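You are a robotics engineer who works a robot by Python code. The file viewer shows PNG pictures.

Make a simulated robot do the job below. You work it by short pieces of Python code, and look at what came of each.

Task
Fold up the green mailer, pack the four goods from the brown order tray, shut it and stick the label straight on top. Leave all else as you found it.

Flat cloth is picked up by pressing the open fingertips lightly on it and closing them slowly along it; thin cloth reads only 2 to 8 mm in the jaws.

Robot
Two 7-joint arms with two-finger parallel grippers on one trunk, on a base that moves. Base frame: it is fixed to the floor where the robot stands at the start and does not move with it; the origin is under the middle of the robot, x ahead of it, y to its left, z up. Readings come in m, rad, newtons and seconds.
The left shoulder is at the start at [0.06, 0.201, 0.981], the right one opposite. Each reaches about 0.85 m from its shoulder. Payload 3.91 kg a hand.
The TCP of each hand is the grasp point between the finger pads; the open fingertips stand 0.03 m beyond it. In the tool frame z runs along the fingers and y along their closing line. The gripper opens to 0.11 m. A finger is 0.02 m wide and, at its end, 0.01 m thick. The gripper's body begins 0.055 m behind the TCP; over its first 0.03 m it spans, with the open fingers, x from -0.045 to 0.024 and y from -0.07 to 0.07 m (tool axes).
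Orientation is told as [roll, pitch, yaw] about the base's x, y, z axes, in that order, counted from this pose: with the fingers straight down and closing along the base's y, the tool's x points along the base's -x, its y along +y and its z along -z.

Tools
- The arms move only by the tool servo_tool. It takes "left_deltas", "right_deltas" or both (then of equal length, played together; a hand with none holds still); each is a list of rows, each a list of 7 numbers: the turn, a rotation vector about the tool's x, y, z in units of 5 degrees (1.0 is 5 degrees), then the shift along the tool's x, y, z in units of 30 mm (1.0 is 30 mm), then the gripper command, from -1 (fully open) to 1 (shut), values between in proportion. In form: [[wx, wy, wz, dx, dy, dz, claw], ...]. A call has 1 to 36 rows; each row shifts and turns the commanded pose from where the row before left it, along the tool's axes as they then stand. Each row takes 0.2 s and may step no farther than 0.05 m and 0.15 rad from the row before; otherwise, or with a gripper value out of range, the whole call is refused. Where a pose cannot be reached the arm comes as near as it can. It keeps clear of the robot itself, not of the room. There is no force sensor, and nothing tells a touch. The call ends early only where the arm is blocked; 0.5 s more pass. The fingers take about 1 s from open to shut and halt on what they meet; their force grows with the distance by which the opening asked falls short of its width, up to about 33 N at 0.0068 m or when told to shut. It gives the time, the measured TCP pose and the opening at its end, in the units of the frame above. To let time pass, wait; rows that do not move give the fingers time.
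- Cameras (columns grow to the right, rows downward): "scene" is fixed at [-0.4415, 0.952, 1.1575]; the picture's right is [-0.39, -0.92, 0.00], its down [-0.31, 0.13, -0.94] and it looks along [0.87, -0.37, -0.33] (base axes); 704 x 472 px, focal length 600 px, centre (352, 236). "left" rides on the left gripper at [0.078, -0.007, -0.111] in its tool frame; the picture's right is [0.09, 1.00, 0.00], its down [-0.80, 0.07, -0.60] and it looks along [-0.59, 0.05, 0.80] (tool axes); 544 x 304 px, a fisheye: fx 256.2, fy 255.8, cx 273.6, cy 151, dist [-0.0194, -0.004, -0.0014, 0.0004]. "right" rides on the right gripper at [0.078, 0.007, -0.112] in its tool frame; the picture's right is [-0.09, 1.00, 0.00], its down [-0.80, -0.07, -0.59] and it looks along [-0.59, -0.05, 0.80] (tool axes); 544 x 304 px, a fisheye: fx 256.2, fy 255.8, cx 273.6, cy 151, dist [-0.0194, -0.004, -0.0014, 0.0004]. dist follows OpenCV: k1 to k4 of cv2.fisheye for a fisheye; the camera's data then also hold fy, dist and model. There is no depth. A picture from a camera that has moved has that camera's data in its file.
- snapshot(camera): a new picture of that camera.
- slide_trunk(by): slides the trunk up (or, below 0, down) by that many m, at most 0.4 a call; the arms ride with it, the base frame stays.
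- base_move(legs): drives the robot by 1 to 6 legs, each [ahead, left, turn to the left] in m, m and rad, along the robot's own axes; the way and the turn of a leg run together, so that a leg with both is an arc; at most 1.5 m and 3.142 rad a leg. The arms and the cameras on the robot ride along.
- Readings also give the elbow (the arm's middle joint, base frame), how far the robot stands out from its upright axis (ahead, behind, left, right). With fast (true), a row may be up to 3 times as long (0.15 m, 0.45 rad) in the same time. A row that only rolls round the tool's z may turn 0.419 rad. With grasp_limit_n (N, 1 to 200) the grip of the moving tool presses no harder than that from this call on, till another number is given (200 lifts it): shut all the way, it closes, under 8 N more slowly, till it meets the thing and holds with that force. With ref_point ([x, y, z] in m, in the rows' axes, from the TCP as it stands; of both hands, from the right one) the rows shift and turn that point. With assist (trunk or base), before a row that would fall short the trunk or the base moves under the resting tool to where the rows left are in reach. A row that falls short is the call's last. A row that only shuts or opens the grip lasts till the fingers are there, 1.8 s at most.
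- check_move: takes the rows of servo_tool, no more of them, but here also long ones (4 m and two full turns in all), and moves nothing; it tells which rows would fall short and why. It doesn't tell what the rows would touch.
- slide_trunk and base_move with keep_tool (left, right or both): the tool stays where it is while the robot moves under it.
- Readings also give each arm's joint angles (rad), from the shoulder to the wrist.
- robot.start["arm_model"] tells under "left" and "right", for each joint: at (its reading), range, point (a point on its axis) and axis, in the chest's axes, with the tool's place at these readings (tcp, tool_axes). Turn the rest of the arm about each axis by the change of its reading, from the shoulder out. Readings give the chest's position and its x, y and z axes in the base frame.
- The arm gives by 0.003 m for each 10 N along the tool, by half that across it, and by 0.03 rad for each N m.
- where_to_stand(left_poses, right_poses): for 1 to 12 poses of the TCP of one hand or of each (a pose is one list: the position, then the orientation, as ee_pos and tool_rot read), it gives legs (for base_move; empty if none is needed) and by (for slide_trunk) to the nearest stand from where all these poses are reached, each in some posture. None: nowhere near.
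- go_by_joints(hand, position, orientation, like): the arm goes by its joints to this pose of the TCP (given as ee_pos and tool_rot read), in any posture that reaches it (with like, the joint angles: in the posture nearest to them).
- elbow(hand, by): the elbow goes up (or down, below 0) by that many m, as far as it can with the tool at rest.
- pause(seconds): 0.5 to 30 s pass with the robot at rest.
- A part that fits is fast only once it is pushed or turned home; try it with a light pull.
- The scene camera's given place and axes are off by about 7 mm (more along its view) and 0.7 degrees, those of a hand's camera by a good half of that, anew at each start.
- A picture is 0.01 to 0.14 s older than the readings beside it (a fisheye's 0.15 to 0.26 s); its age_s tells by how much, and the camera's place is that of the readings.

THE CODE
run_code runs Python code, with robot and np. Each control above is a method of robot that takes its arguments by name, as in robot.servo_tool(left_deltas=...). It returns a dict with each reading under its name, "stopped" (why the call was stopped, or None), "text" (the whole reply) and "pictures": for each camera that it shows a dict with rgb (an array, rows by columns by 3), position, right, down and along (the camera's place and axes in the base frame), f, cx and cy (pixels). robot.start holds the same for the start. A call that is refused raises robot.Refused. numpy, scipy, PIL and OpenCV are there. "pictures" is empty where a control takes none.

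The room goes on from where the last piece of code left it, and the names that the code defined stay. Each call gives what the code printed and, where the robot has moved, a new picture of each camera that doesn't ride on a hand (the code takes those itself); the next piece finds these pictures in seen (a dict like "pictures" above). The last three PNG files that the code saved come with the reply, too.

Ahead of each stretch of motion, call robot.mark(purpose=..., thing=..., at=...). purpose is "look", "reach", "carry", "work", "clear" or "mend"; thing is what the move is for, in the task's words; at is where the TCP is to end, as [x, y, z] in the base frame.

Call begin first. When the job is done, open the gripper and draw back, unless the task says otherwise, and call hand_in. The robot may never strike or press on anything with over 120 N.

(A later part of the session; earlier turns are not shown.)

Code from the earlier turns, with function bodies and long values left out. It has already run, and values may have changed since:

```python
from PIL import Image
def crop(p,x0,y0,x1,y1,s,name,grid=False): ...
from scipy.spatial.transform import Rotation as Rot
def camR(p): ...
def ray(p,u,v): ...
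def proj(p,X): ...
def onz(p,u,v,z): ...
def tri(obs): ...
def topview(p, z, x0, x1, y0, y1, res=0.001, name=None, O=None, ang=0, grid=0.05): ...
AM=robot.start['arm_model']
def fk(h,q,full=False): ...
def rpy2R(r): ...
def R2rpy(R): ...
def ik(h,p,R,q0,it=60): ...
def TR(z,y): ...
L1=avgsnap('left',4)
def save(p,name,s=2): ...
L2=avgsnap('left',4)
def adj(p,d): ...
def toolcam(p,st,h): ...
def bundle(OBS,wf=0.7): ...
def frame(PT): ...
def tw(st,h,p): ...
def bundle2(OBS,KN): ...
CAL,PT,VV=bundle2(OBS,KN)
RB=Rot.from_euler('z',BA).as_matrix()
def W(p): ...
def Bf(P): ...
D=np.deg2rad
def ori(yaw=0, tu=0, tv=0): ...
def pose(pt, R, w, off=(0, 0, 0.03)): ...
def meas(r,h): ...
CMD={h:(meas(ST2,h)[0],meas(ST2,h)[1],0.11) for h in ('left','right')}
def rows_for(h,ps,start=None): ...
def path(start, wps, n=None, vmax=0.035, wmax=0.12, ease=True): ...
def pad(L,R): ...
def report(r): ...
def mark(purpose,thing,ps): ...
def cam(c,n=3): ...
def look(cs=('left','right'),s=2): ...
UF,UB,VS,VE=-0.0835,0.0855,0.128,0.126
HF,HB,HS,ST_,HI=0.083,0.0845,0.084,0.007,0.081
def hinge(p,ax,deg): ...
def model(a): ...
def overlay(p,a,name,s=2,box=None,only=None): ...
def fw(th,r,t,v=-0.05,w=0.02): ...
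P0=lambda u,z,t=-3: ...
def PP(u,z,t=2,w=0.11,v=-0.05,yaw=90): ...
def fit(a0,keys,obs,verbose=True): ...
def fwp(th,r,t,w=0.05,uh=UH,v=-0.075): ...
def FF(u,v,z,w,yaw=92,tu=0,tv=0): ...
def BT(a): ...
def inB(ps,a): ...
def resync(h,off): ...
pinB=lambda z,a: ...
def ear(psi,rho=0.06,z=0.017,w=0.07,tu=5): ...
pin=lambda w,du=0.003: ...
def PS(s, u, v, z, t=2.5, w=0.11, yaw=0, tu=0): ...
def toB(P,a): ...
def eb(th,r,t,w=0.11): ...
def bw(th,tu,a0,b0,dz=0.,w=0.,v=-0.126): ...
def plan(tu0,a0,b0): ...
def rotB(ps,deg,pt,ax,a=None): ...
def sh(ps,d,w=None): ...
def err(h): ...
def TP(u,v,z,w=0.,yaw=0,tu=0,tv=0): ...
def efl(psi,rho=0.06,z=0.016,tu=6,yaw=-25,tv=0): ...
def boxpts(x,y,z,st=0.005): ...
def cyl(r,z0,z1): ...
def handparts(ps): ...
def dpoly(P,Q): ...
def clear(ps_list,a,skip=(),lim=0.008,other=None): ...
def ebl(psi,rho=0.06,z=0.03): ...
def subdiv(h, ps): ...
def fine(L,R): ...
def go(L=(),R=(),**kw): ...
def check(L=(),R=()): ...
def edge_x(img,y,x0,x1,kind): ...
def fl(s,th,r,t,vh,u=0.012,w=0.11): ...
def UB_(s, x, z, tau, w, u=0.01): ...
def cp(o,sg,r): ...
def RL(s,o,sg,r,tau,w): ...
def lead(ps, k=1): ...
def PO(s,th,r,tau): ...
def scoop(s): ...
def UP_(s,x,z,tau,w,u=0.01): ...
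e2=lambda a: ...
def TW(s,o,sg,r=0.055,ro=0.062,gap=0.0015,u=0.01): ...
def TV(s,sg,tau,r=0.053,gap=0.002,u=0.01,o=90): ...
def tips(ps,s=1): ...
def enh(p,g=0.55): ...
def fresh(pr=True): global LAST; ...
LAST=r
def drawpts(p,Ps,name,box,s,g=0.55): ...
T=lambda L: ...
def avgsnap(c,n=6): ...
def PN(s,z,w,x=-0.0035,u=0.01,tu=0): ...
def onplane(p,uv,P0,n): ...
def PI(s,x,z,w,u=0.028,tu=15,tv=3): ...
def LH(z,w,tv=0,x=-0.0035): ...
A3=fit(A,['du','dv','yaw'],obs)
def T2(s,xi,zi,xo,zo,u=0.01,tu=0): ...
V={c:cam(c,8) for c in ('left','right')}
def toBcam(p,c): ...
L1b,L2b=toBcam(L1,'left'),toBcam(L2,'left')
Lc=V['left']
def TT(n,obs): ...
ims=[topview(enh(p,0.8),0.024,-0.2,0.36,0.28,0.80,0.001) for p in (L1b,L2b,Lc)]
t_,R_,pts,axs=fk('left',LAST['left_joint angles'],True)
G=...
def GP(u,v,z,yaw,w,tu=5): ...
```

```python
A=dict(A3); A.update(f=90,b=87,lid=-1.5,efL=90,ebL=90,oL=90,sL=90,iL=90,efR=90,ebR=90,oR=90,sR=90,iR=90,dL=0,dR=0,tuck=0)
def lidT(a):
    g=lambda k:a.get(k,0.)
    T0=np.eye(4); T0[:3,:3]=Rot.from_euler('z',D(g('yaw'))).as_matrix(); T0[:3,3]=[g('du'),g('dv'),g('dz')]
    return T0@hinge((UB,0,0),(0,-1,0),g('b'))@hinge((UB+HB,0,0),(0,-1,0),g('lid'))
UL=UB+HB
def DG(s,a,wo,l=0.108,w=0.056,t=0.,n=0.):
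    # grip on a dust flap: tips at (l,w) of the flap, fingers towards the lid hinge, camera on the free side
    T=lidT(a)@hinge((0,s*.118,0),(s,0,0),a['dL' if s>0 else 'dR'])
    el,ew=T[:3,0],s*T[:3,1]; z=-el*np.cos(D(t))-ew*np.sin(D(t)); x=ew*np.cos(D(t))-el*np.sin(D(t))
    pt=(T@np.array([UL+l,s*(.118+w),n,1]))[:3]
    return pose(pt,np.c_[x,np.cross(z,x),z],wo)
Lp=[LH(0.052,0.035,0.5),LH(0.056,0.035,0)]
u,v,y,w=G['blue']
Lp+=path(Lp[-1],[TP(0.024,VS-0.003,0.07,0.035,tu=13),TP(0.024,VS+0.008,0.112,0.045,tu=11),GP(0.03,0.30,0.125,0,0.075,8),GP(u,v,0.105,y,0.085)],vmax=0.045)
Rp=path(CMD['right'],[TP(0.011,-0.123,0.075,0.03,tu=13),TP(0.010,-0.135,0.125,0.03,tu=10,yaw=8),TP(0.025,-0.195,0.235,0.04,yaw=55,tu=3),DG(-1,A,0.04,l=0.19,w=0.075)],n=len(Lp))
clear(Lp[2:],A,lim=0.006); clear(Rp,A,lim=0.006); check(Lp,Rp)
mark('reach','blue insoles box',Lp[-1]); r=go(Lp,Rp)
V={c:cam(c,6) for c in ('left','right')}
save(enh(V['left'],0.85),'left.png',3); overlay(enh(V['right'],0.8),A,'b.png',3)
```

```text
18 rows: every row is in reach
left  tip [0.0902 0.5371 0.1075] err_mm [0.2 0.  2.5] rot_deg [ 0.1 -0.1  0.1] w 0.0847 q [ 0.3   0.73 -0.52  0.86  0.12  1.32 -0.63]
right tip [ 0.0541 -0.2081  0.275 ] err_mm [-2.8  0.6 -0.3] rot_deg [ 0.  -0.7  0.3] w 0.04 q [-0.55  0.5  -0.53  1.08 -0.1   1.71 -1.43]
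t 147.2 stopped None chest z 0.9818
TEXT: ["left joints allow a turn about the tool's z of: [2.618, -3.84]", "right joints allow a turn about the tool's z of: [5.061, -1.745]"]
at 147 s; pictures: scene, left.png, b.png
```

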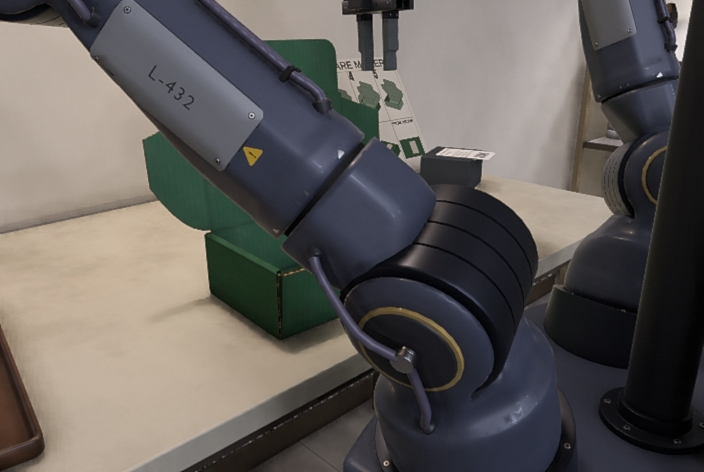

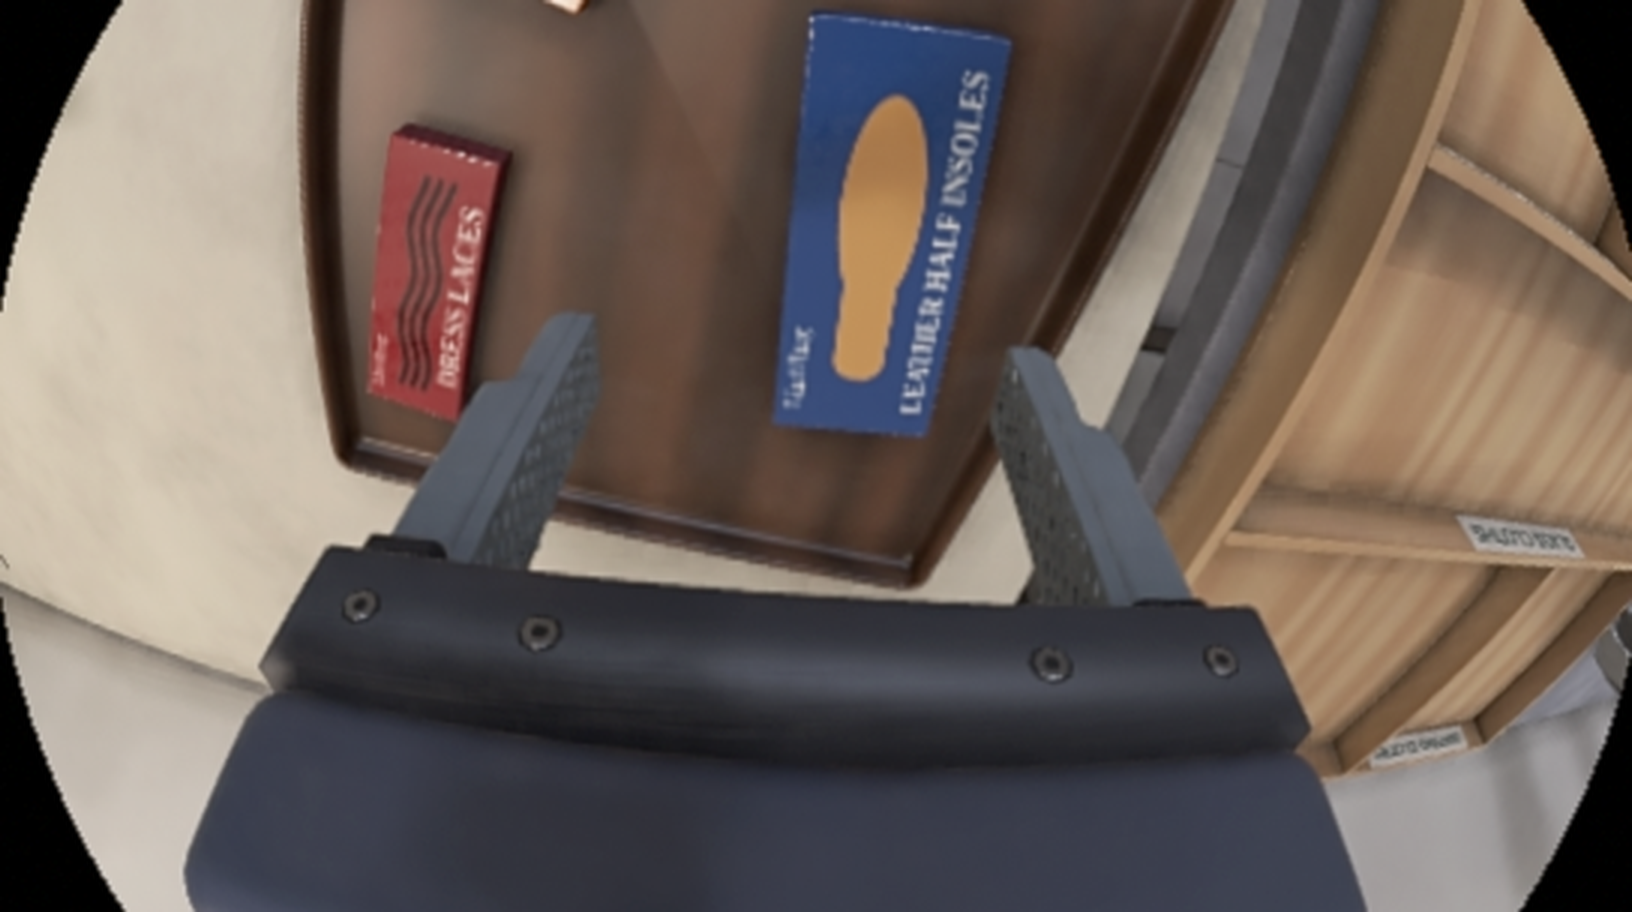

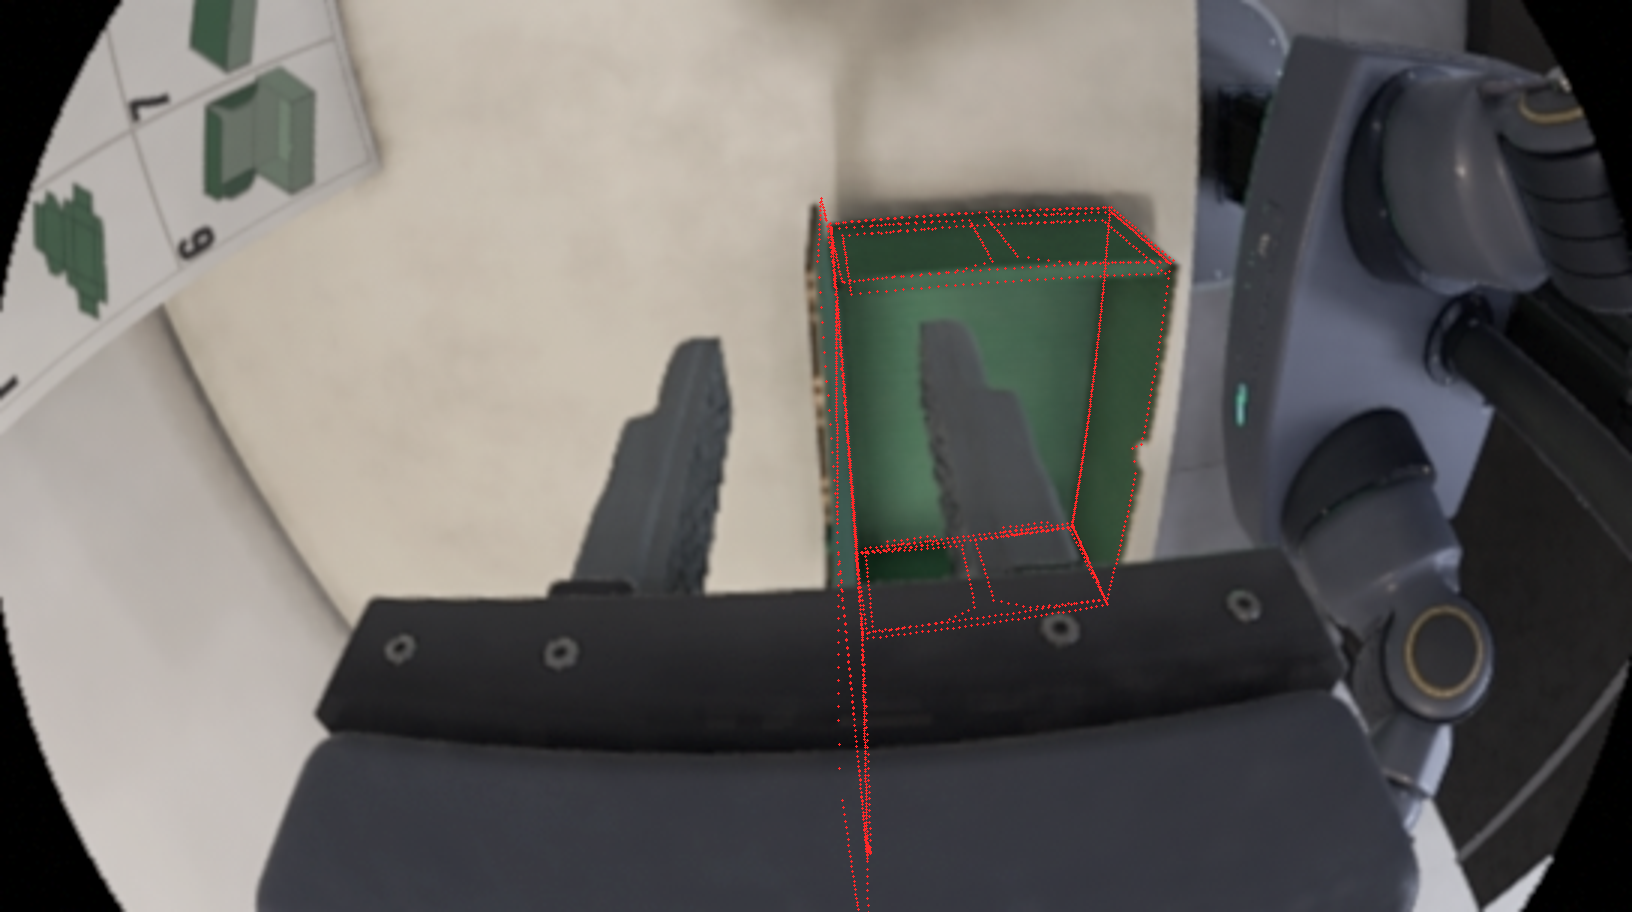

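```python
Ld=V['left']; f3=lambda x,y:(x/3-0.33,y/3-0.33)
B1=TT('blue near-right',[(Ld,*f3(812,13)),(L1b,458.3,184.2)])
B2=TT('blue near-left',[(Ld,*f3(1012,38)),(L1b,477.3,184)])
B3=TT('blue far-left',[(Ld,*f3(927,437)),(L1b,443,233),(Lc,521.5,198.5)])
B4=TT('blue far-right',[(Ld,*f3(775,425)),(Lc,506.5,201.3)])
R1c=TT('red near-right',[(Ld,*f3(392,135)),(Lc,498.2,170.3)])
R2c=TT('red near-left',[(Ld,*f3(500,165)),(Lc,509.3,174)])
R3c=TT('red far-left',[(Ld,*f3(456,420)),(Lc,457,214.5)])
R4c=TT('red far-right',[(Ld,*f3(366,393)),(Lc,442.3,213.8)])
TT('red bottom near-right',[(Ld,*f3(405,123)),(Lc,495.8,163.3)])
TT('orange far-left',[(Ld,*f3(576,13)),(L1b,433,185.7),(L2b,324.5,182.5),(Lc,538,151.3)])
TT('tray floor far-left',[(Ld,*f3(908,558)),(Lc,499,214)])
for nm,C in (('blue',[B1,B2,B3,B4]),('red',[R1c,R2c,R3c,R4c])):
    z=np.mean([c[2] for c in C]); uv=[(812,13),(1012,38),(927,437),(775,425)] if nm=='blue' else [(392,135),(500,165),(456,420),(366,393)]
    Q=np.array([onz(Ld,*f3(*p),z) for p in uv]); ax=(Q[2]+Q[3]-Q[0]-Q[1])/2; wd=(Q[1]+Q[2]-Q[0]-Q[3])/2
    print(nm,'z',round(z,4),'centre',Q.mean(0).round(4),'len',np.linalg.norm(ax).round(4),'wid',np.linalg.norm(wd).round(4),'yaw',np.rad2deg(np.arctan2(ax[1],ax[0])).round(1),np.rad2deg(np.arctan2(-wd[0],wd[1])).round(1))
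topview(enh(Ld,0.8),0.024,-0.02,0.28,0.30,0.66,0.0004,'a.png')
Sc=cam('scene',8); crop(enh(Sc,0.8),400,120,520,200,10,'b.png',10)
```

```text
blue near-right [0.0328 0.5287 0.007 ] [array([-0.8,  1.1]), array([ 0.4, -0.5])]
blue near-left [0.0294 0.5877 0.0088] [array([-1.3,  1.4]), array([ 0.6, -0.6])]
blue far-left [0.1774 0.5918 0.0162] [array([-2.2, -0.8]), array([2.9, 0.2]), array([-2.2, -0.2])]
blue far-right [0.1769 0.537  0.0188] [array([ 0.6, -1.3]), array([-0.4,  0.8])]
red near-right [0.0745 0.3981 0.0178] [array([ 0.4, -0.9]), array([-0.3,  0.7])]
red near-left [0.0847 0.4379 0.0181] [array([ 0.5, -1. ]), array([-0.3,  0.7])]
red far-left [0.1929 0.409  0.0201] [array([ 0.2, -0.4]), array([-0.1,  0.3])]
red far-right [0.183  0.3687 0.0203] [array([ 0.5, -0.9]), array([-0.3,  0.8])]
red bottom near-right [0.0735 0.398  0.008 ] [array([ 0.5, -1. ]), array([-0.4,  0.8])]
orange far-left [0.0339 0.4579 0.015 ] [array([-3.1, -2.2]), array([1.3, 0.8]), array([2.2, 0.9]), array([-2.7, -1.5])]
tray floor far-left [0.255  0.605  0.0106] [array([-0.1,  0.3]), array([ 0.1, -0.2])]
blue z 0.0127 centre [0.1058 0.5623 0.0127] len 0.1536 wid 0.0587 yaw 2.9 3.2
red z 0.0191 centre [0.1351 0.4027 0.0191] len 0.1139 wid 0.0416 yaw -15.6 -13.4
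at 147 s; pictures: a.png, b.png
```

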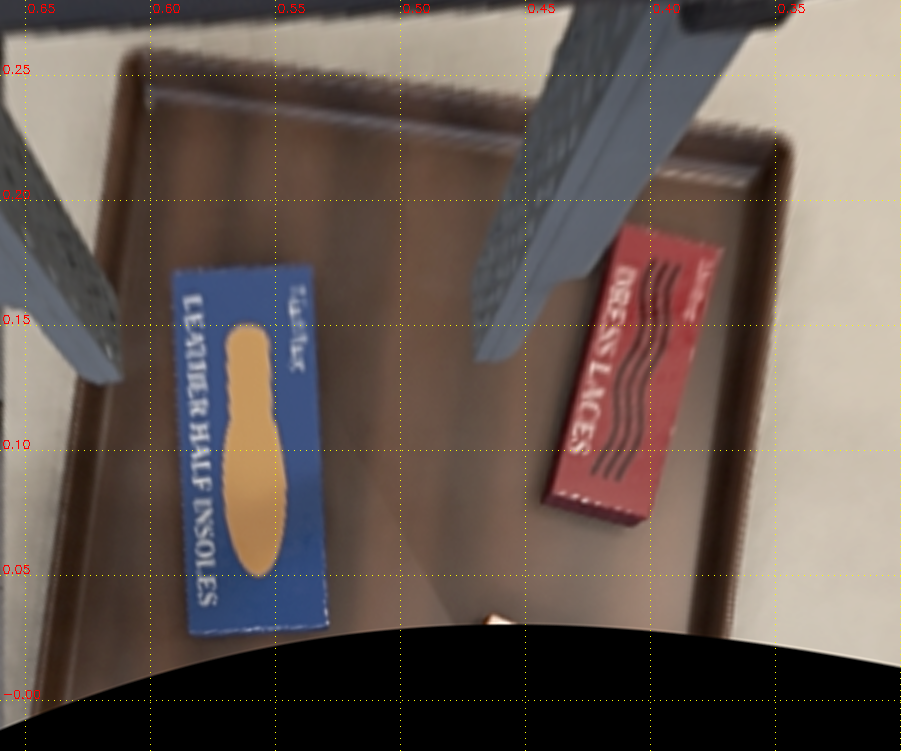

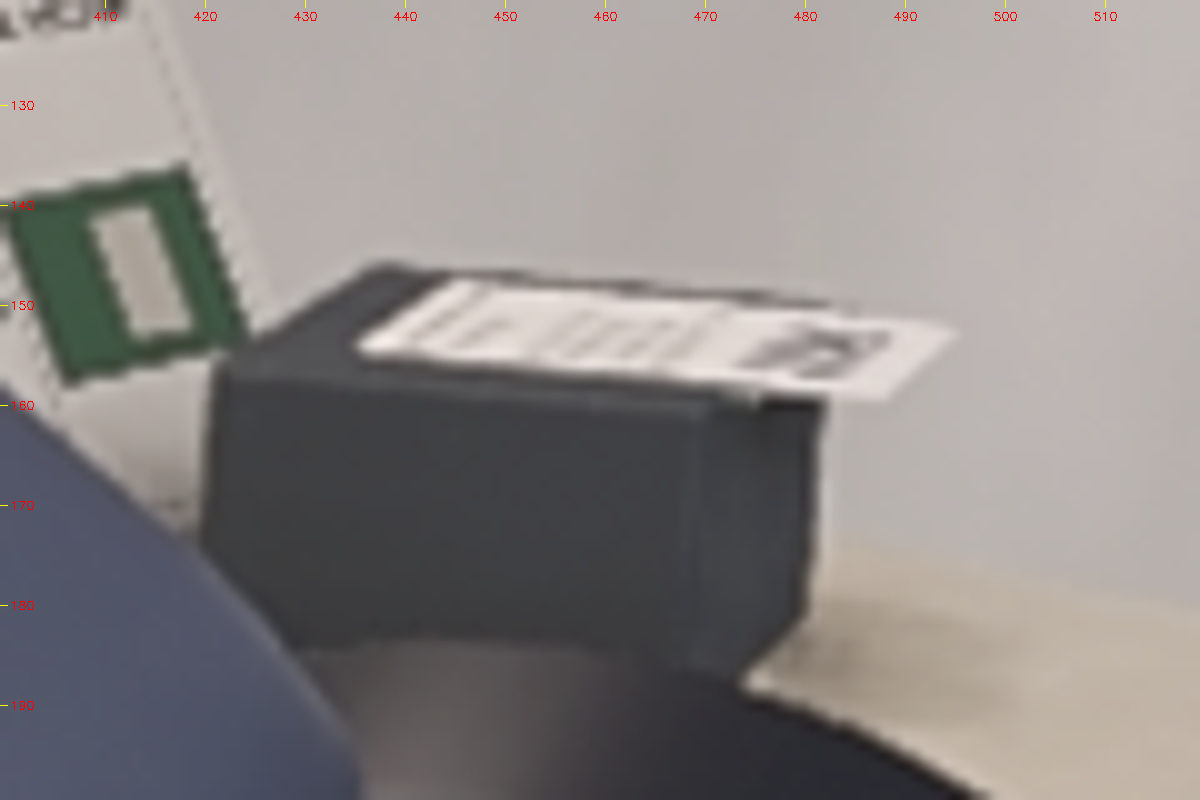

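```python
Q=np.array([onz(Ld,*f3(*p),0.017) for p in [(812,13),(1012,38),(927,437),(775,425)]]); cB=Q.mean(0); print(cB,np.linalg.norm(Q[2]-Q[1]),np.linalg.norm(Q[1]-Q[0]))
g=GP(cB[0],cB[1],0.0075,3,0.078,2)
Lp=path(CMD['left'],[GP(cB[0]-0.002,cB[1]-0.002,0.055,3,0.078,3),GP(cB[0],cB[1],0.02,3,0.078,2),g],n=6)
check(Lp)
mark('reach','blue insoles box',g); r=go(Lp)
Le=cam('left',6); save(enh(Le,0.85),'left.png',3)
```

```text
[0.1037 0.5616 0.017 ] 0.15098288173315766 0.05732646178790758
6 rows: every row is in reach
left  tip [0.104  0.5619 0.0094] err_mm [0.2 0.3 1.9] rot_deg [ 0.  -0.1  0.2] w 0.0786 q [ 0.42  0.95 -0.48  0.72  0.14  1.27 -0.65]
right tip [ 0.0541 -0.2079  0.2751] err_mm [-2.9  0.7 -0.2] rot_deg [ 0.  -0.7  0.3] w 0.04 q [-0.55  0.5  -0.53  1.08 -0.1   1.71 -1.43]
t 148.9 stopped None chest z 0.9818
TEXT: ["left joints allow a turn about the tool's z of: [2.443, -3.84]"]
at 149 s; pictures: scene, left.png
```

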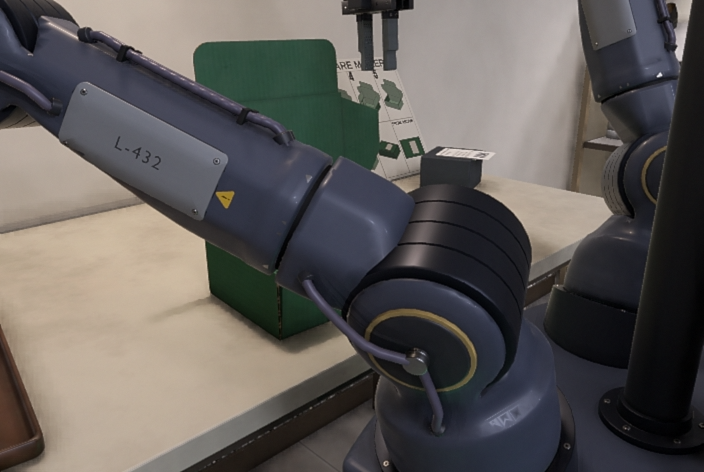

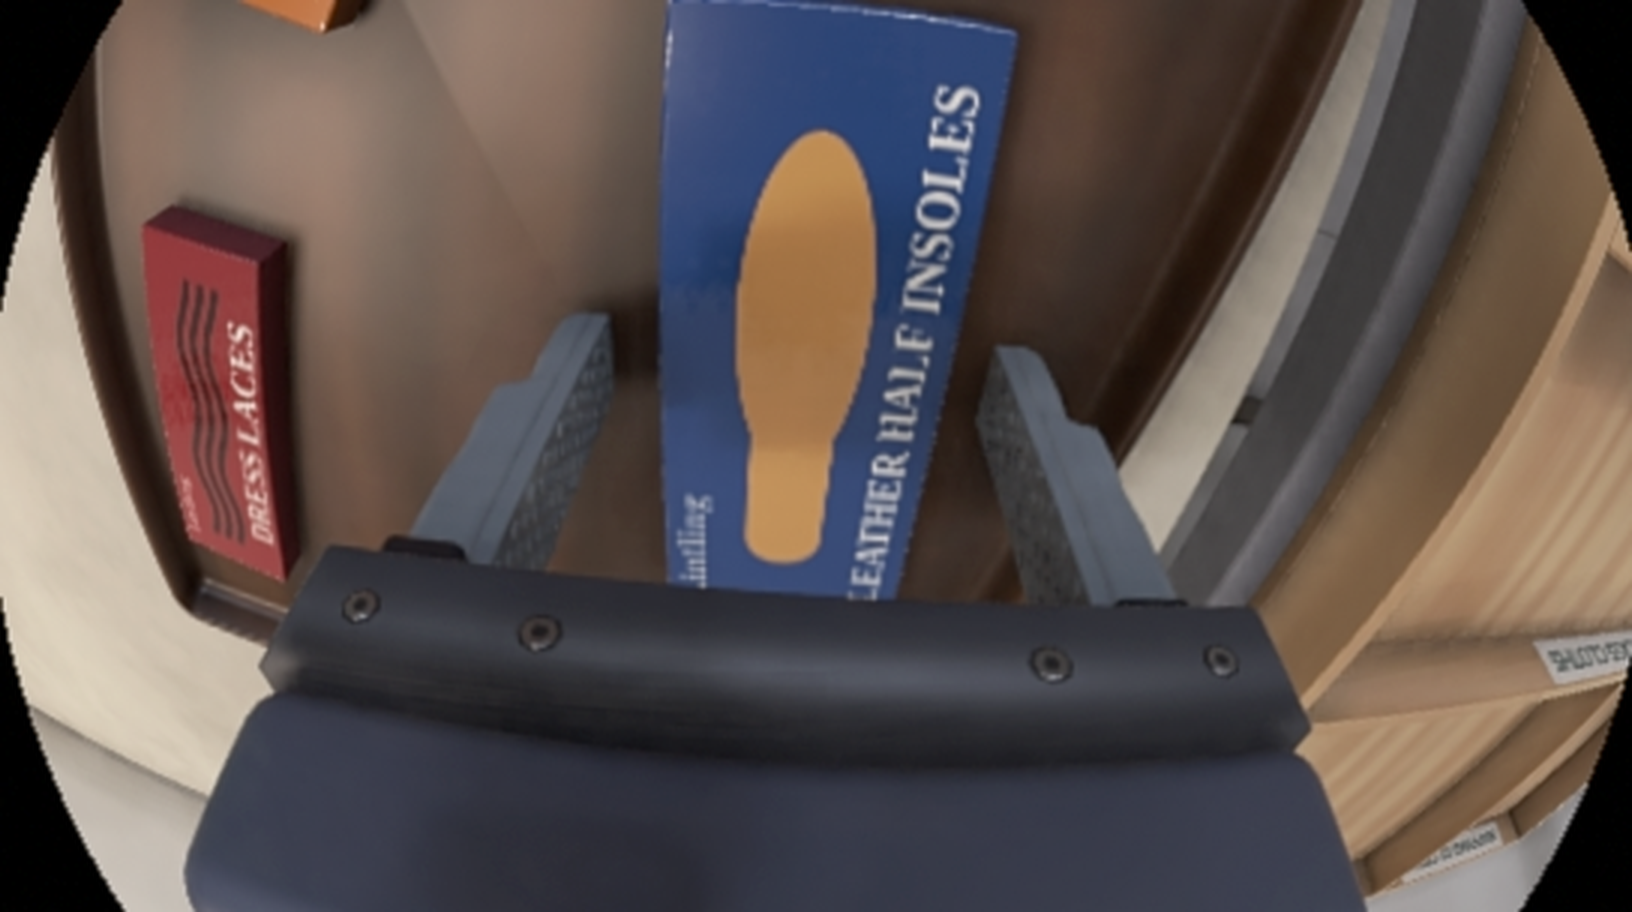

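```python
X1=TT('blue near-left',[(Ld,*f3(1012,38)),(Le,*f3(1018,33))])
TT('blue near-right',[(Ld,*f3(812,13)),(Le,*f3(669,-1))])
TT('sole toe',[(Ld,*f3(899,95)),(Le,*f3(822,130))]); TT('sole heel',[(Ld,*f3(858,382)),(Le,*f3(781,564))])
for n,a_,b_ in [('red nr',(392,135),(143,225)),('red nl',(500,165),(258,263)),('red fl',(456,420),(282,581)),('red fr',(366,393),(189,537)),('red bottom nl',(514,151),(288,241)),('red bottom nr',(405,123),(171,205)),('orange fl',(576,13),(323,33))]: TT(n,[(Ld,*f3(*a_)),(Le,*f3(*b_))])
p_,R_,w_=meas(LAST,'left'); print(p_+0.03*R_[:,2])
for z in (0.015,0.018,0.021):
    a1=onz(Le,*f3(661,340),z); a2=onz(Le,*f3(958,370),z); print(z,a1.round(4),a2.round(4),onz(Le,*f3(1018,33),z).round(4),onz(Ld,*f3(927,437),z).round(4))
```

```text
blue near-left [0.0264 0.586  0.0194] [array([0.2, 0.1]), array([-0.4, -0.1])]
blue near-right [0.0299 0.5292 0.0192] [array([ 0.1, -0.1]), array([-0.1,  0.2])]
sole toe [0.0501 0.5573 0.0197] [array([ 0. , -0.4]), array([-0. ,  0.7])]
sole heel [0.1547 0.5633 0.0189] [array([-0.2, -0.1]), array([0.2, 0.1])]
red nr [0.074  0.3992 0.0208] [array([-0. , -0.4]), array([0.1, 0.5])]
red nl [0.084  0.4384 0.021 ] [array([-0.1, -0.5]), array([0.1, 0.8])]
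red fl [0.191  0.4101 0.0228] [array([-0.1, -0.1]), array([0.1, 0.1])]
red fr [0.1859 0.3662 0.0184] [array([-0. , -0.1]), array([0. , 0.1])]
red bottom nl [0.084  0.4387 0.0087] [array([-0. , -0.2]), array([0. , 0.2])]
red bottom nr [0.0746 0.397  0.0073] [array([-0. , -0.2]), array([0. , 0.3])]
orange fl [0.0347 0.4625 0.0204] [array([ 0.1, -0.4]), array([-0.1,  0.6])]
[0.104  0.5619 0.0094]
0.015 [0.0979 0.5317 0.015 ] [0.096  0.5927 0.015 ] [0.0267 0.5874 0.015 ] [0.1791 0.595  0.015 ]
0.018 [0.0961 0.5322 0.018 ] [0.0942 0.5918 0.018 ] [0.0265 0.5866 0.018 ] [0.1767 0.5941 0.018 ]
0.021 [0.0943 0.5326 0.021 ] [0.0924 0.5908 0.021 ] [0.0263 0.5858 0.021 ] [0.1743 0.5932 0.021 ]
at 149 s; pictures: none, as the robot has not moved
```

```python
g=GP(0.1037,0.5620,0.009,3,0.078,2)
mark('reach','blue insoles box',g); r=go([g,(g[0],g[1],0.0)],grasp_limit_n=15,quiet=True); print(r['left_width'],err('left'))
assert 0.052<r['left_width']<0.061
def BX(u,v,z,w=0.,tu=2,yaw=0): return inB(GP(u,v,z,yaw,w,tu),A)
Lp=path(CMD['left'],[GP(0.100,0.556,0.05,3,0.,2),GP(0.06,0.46,0.115,1,0.,2),BX(-0.006,0.25,0.13),BX(-0.002,0.02,0.128),BX(0.006,-0.068,0.102)],vmax=0.045)
clear(Lp,A,lim=0.008,other=CMD['right']); check(Lp)
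mark('carry','blue insoles box',BX(0.006,-0.068,0.007)); r=go(Lp)
V={c:cam(c,4) for c in ('left','right')}
overlay(enh(V['left'],0.8),A,'a.png',2); overlay(enh(V['right'],0.8),A,'b.png',3)
```

```text
0.0565 [0.4479 0.3814 1.5183]
20 rows: every row is in reach
left  tip [-0.0337 -0.0805  0.1036] err_mm [-0.3 -3.3  1.6] rot_deg [ 0.  -0.2  0.1] w 0.0565 q [-0.94  0.74 -0.29  1.55 -0.11  1.07  0.68]
right tip [ 0.0546 -0.2088  0.276 ] err_mm [-2.3 -0.1  0.7] rot_deg [ 0.1 -0.7  0.3] w 0.04 q [-0.55  0.5  -0.53  1.08 -0.09  1.71 -1.44]
t 155.5 stopped None chest z 0.982
TEXT: ["left joints allow a turn about the tool's z of: [4.189, -3.142]"]
at 155 s; pictures: scene, a.png, b.png
```

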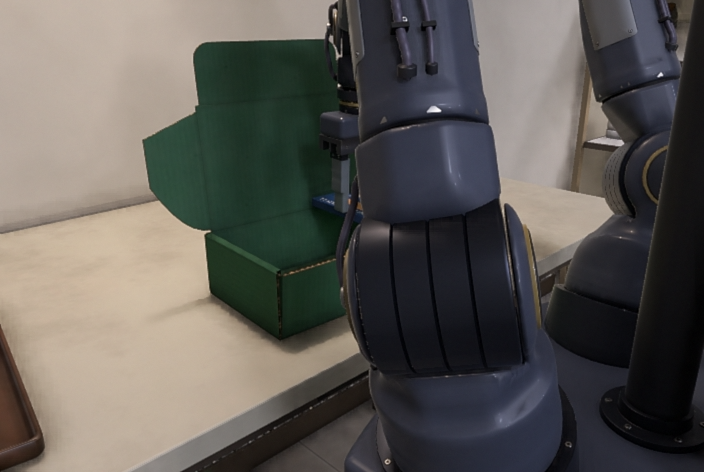

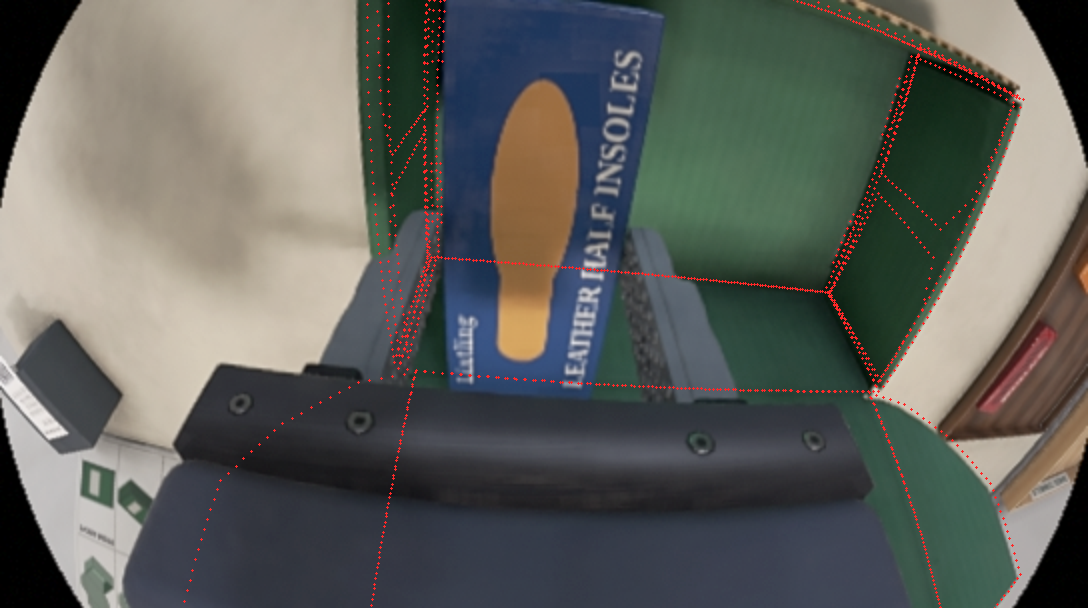

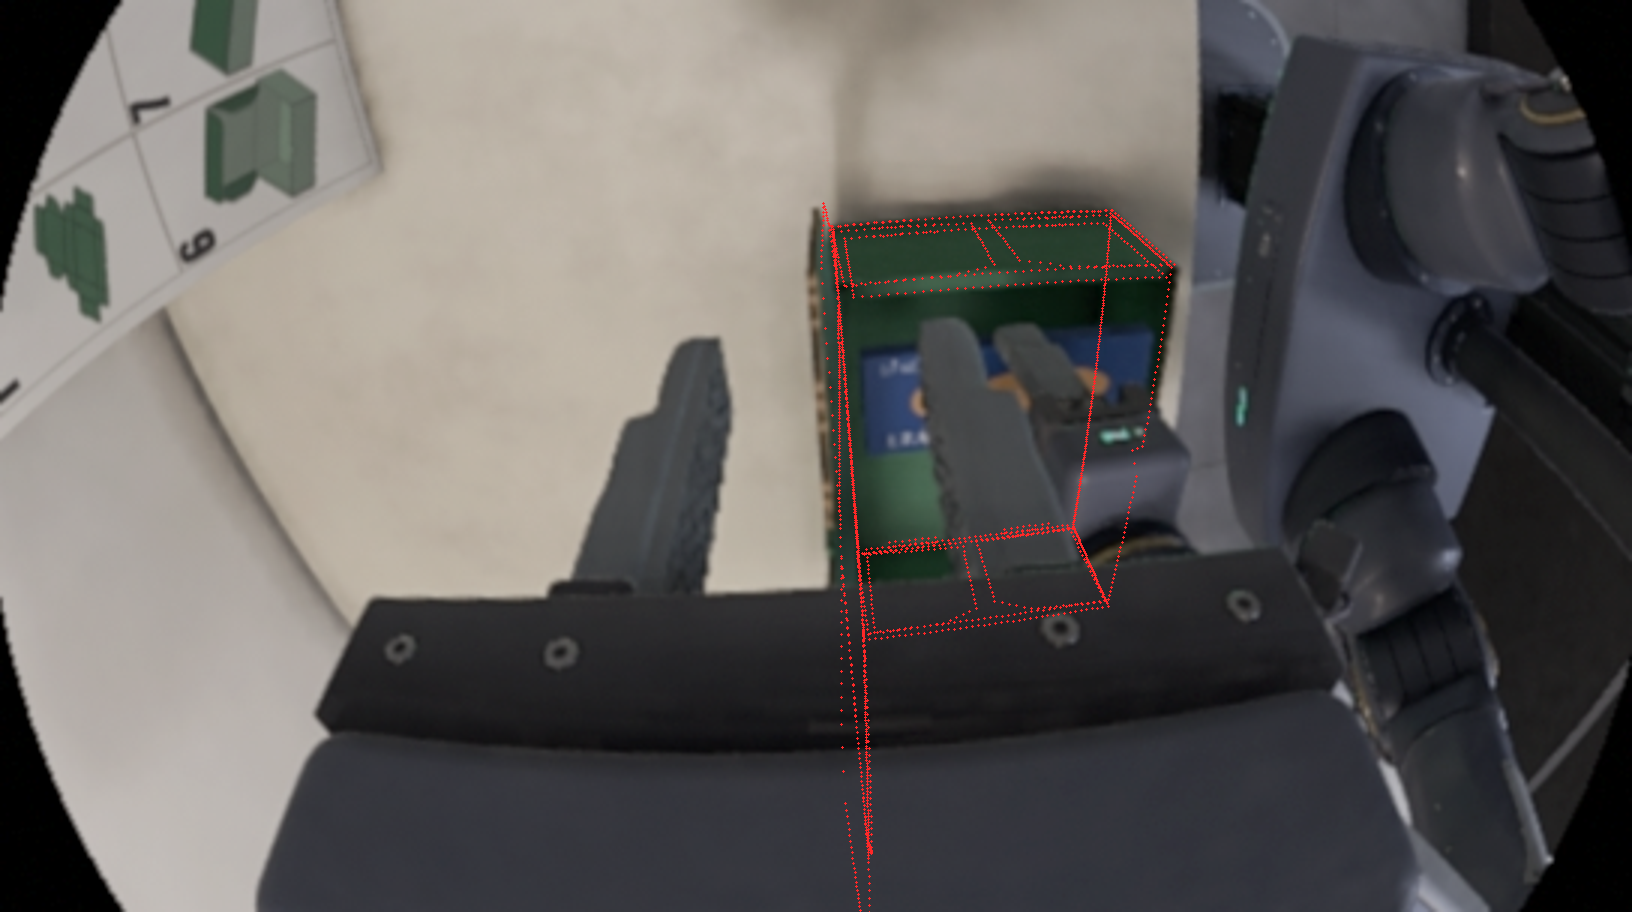

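```python
e=BX(0.0065,-0.067,0.004)
Lp=path(CMD['left'],[BX(0.0065,-0.067,0.05),BX(0.0065,-0.067,0.014),e],n=6)
mark('carry','blue insoles box',e); r=go(Lp)
Vb=cam('left',2)
assert abs(err('left')[2])<5
mark('clear','blue insoles box',BX(0.0,-0.05,0.11)); r=go([(e[0],e[1],0.066)],quiet=True); print(r['left_width'])
g=GP(0.1335,0.404,0.009,-15.3,0.056,3)
Lp=path(CMD['left'],[BX(0.0065,-0.067,0.05,0.066),BX(0.004,-0.055,0.106,0.066),BX(0.0,0.05,0.125,0.06),BX(0.012,0.25,0.12,0.056,yaw=-4),GP(0.10,0.385,0.09,-14,0.056,3),GP(0.1325,0.404,0.04,-15.3,0.056,3),GP(0.1335,0.404,0.02,-15.3,0.056,3),g],vmax=0.045)
clear(Lp,A,lim=0.006,other=CMD['right']); check(Lp)
mark('reach','red laces box',g); r=go(Lp)
Lf=cam('left',6); save(enh(Lf,0.85),'left.png',3); overlay(enh(cam('right',4),0.7),A,'b.png',4,(230,40,430,230))
```

```text
left  tip [-0.0328 -0.0793  0.0109] err_mm [ 0.  -3.1  6.9] rot_deg [ 0.  -0.4  0.3] w 0.0572 q [-0.89  0.88 -0.28  1.65 -0.11  0.82  0.68]
right tip [ 0.054  -0.2086  0.2762] err_mm [-2.9 -0.   0.9] rot_deg [ 0.1 -0.7  0.3] w 0.04 q [-0.54  0.5  -0.53  1.08 -0.09  1.7  -1.44]
t 157.2 stopped None chest z 0.9809
TEXT: ["left joints allow a turn about the tool's z of: [4.363, -3.142]"]
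Traceback (most recent call last):
  File "code107", line 5, in <module>
    assert abs(err('left')[2])<5
           ^^^^^^^^^^^^^^^^^^^^^
AssertionError
at 157 s; pictures: scene
```

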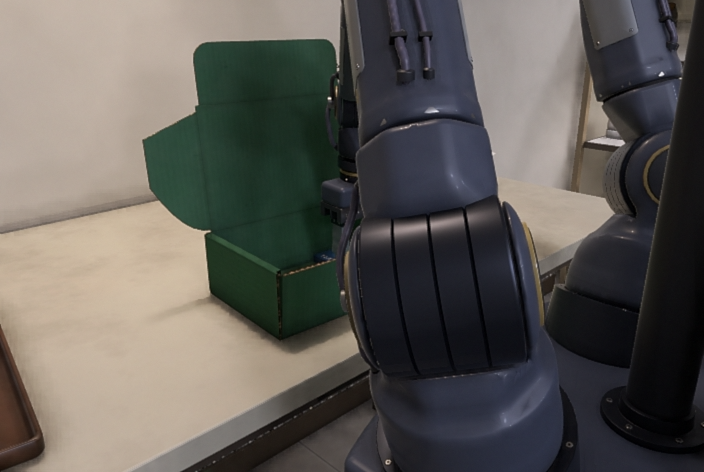

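```python
V={c:cam(c,6) for c in ('left','right')}
overlay(enh(V['left'],0.65),A,'a.png',3); crop(enh(V['right'],0.55),260,60,420,200,7,'b.png',10); Sc=cam('scene',6); crop(enh(Sc,0.6),280,160,380,290,8,'c.png',10)
```

```text
at 157 s; pictures: a.png, b.png, c.png
```

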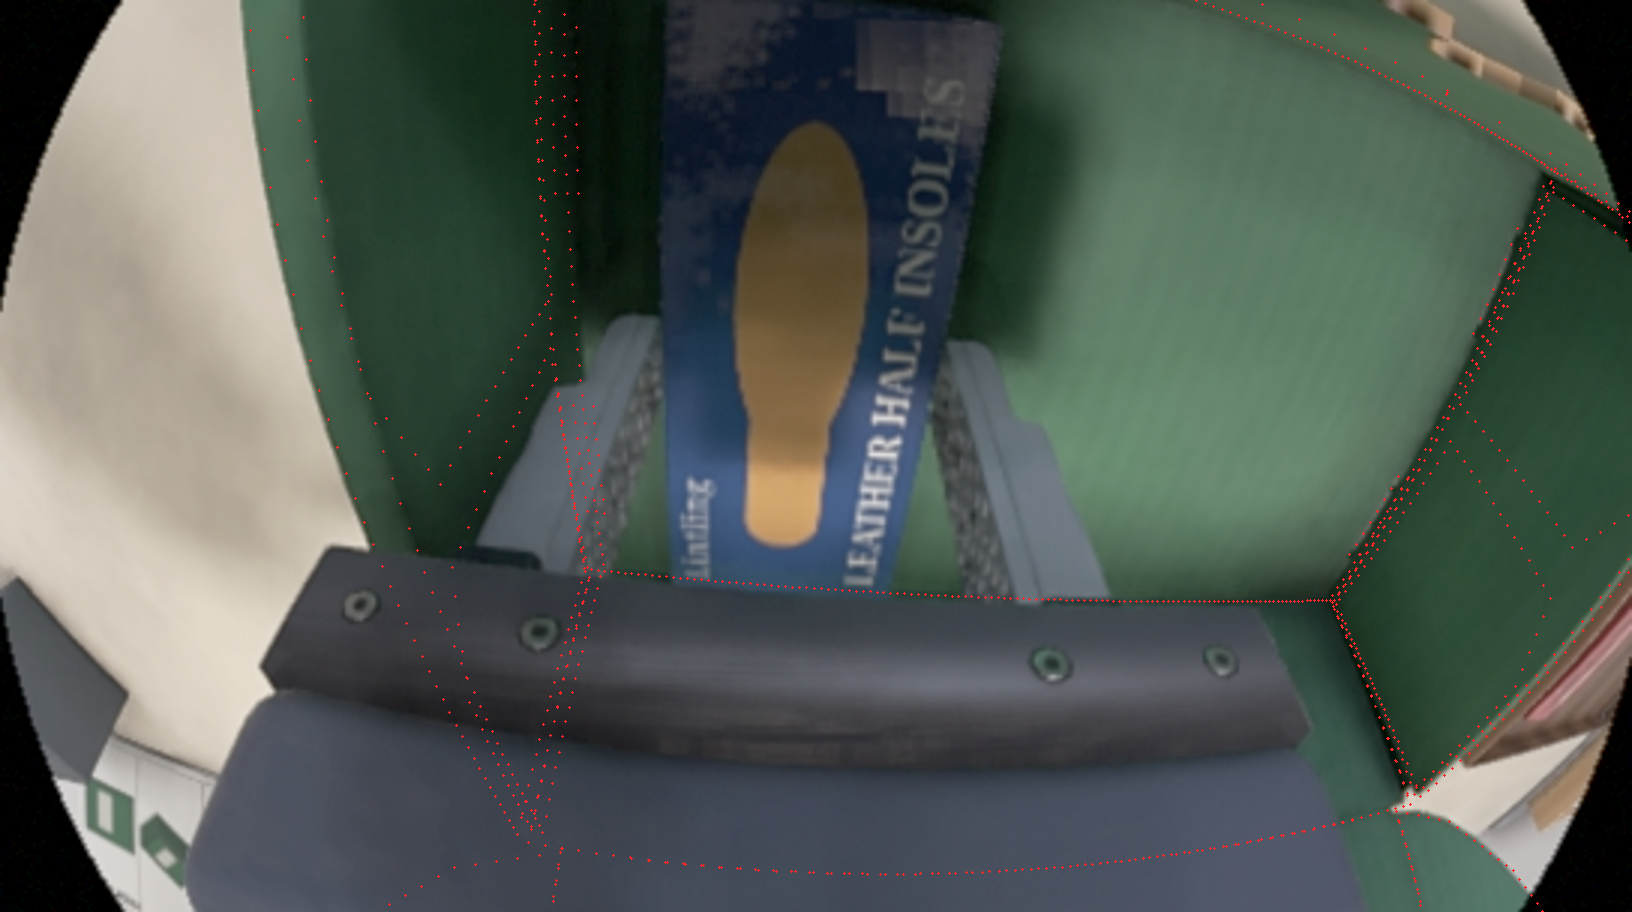

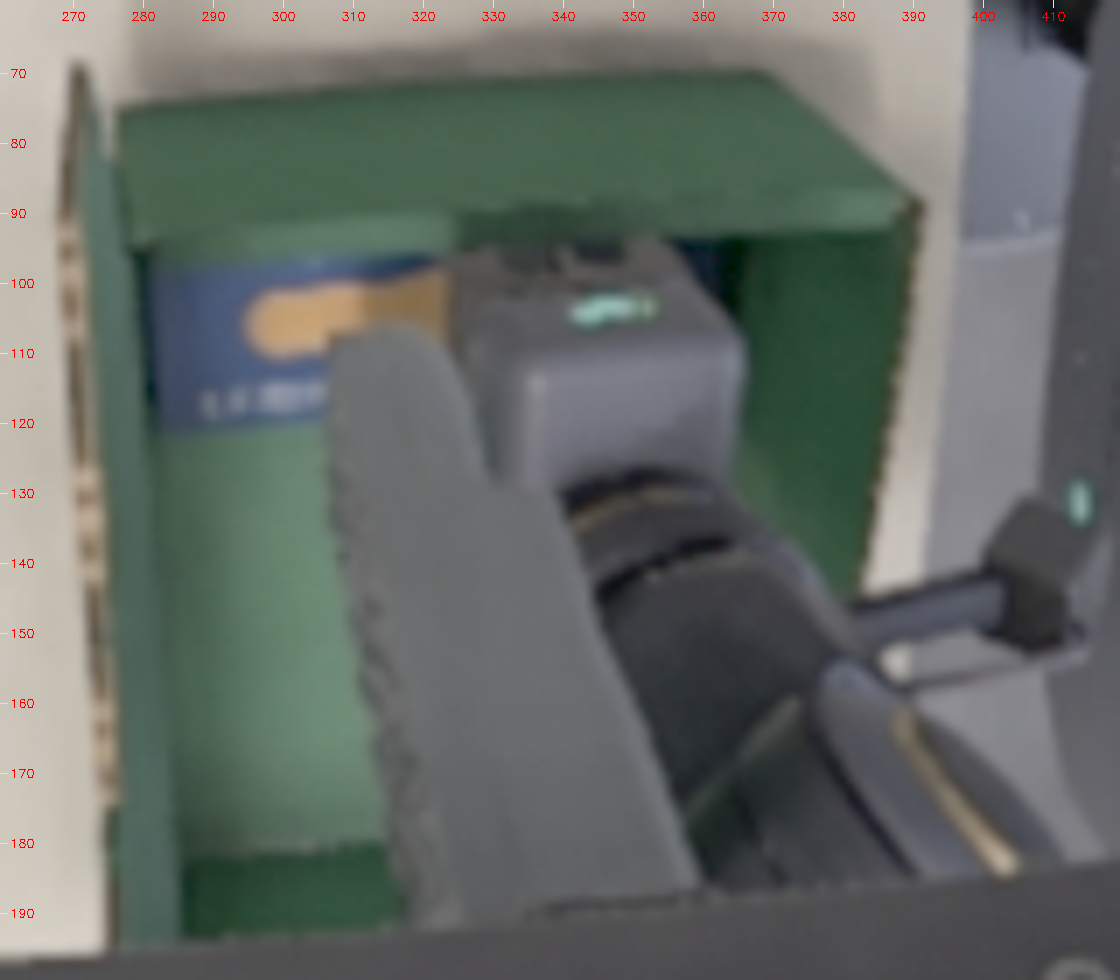

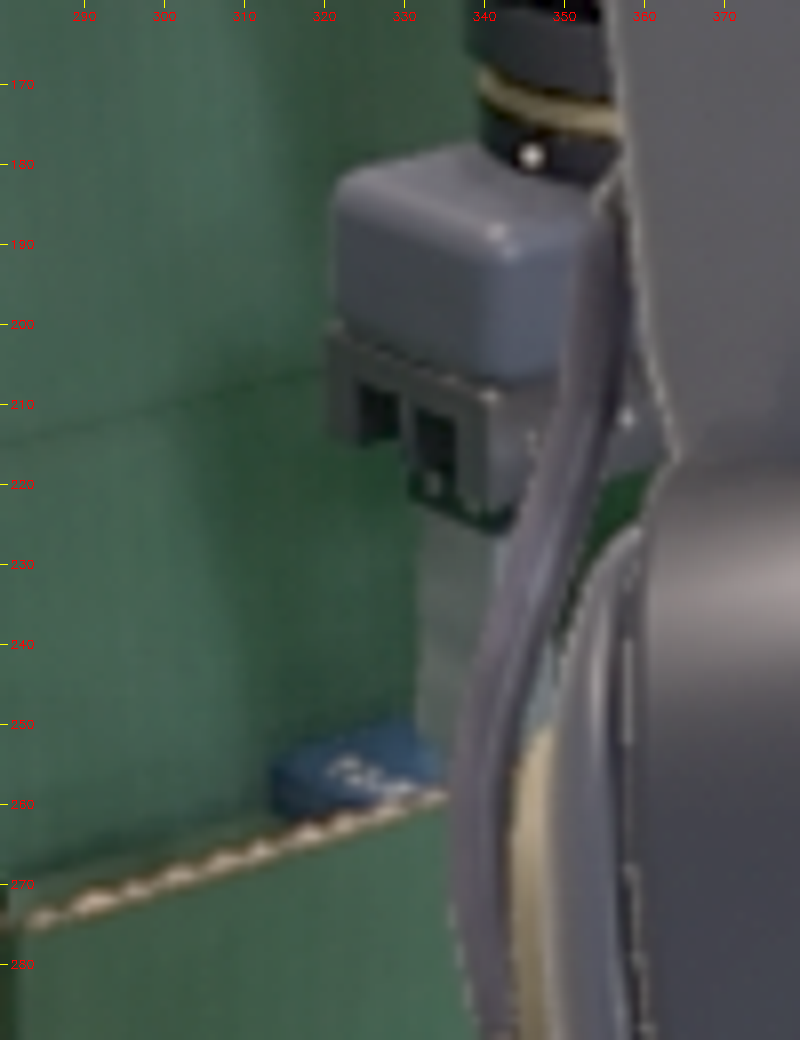

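```python
top=np.array([0.1769,0.537,0.019])
for h in (0.010,0.012,0.015,0.018): print(h,(proj(Lc,top-[0,0,h])-proj(Lc,top))[0].round(1), (proj(L1b,B2-[0,0,h])-proj(L1b,B2))[0].round(1))
p_,R_,w_=meas(LAST,'left'); q=V['left']
for nm,uv in [('carrier outer',(452,548)),('carrier inner',(540,556)),('finger root outer',(478,545)),('step outer',(556,386)),('tip outer',(612,320)),('tip inner',(660,316))]:
    X=onplane(q,f3(*uv),p_+0.01*R_[:,0],R_[:,0]); print(nm,((X-p_)@R_).round(4),toB(X,A).round(4))
X=TT('blue far-left top',[(Sc,313.5,254.5),(V['right'],282.5,121.8)]); print(toB(X,A))
print(toB(onz(q,*f3(1003,27),0.0195),A))
```

```text
0.01 [-1.7 -4.7] [-2.3 -3.3]
0.012 [-2.1 -5.7] [-2.8 -4. ]
0.015 [-2.6 -7.1] [-3.5 -4.9]
0.018 [-3.2 -8.5] [-4.2 -5.9]
carrier outer [ 0.01   -0.0481 -0.0406] [-0.0058 -0.1182  0.081 ]
carrier inner [ 0.01   -0.0349 -0.0402] [-0.0058 -0.1051  0.0806]
finger root outer [ 0.01   -0.0444 -0.0395] [-0.0058 -0.1146  0.0799]
step outer [ 0.01   -0.0446  0.002 ] [-0.004  -0.1147  0.0384]
tip outer [ 0.01   -0.0405  0.0288] [-0.0029 -0.1105  0.0117]
tip inner [ 0.01   -0.0308  0.0318] [-0.0028 -0.1009  0.0087]
blue far-left top [ 0.0434 -0.0557  0.0133] [array([-0.7, -0.3]), array([ 0.4, -0.5])]
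[ 0.0813 -0.0413  0.0133]
[-0.0698 -0.044   0.0195]
at 157 s; pictures: none, as the robot has not moved
```

```python
e=BX(0.0065,-0.062,0.005)
mark('carry','blue insoles box',e); r=go([BX(0.0065,-0.066,0.010),BX(0.0065,-0.062,0.009),e])
print(toB(meas(LAST,'left')[0]+0.03*meas(LAST,'left')[1][:,2],A))
q=cam('left',3); overlay(enh(q,0.65),A,'a.png',3)
```

```text
left  tip [-0.0316 -0.0753  0.0112] err_mm [ 0.9 -3.9  6.2] rot_deg [-0.1 -0.3  0.3] w 0.0565 q [-0.88  0.88 -0.28  1.66 -0.11  0.81  0.68]
right tip [ 0.0541 -0.2092  0.2766] err_mm [-2.8 -0.6  1.3] rot_deg [ 0.1 -0.7  0.3] w 0.04 q [-0.54  0.5  -0.53  1.08 -0.09  1.71 -1.44]
t 157.9 stopped None chest z 0.9807
TEXT: ["left joints allow a turn about the tool's z of: [4.363, -3.142]"]
[ 0.0078 -0.0659  0.0112]
at 158 s; pictures: scene, a.png
```

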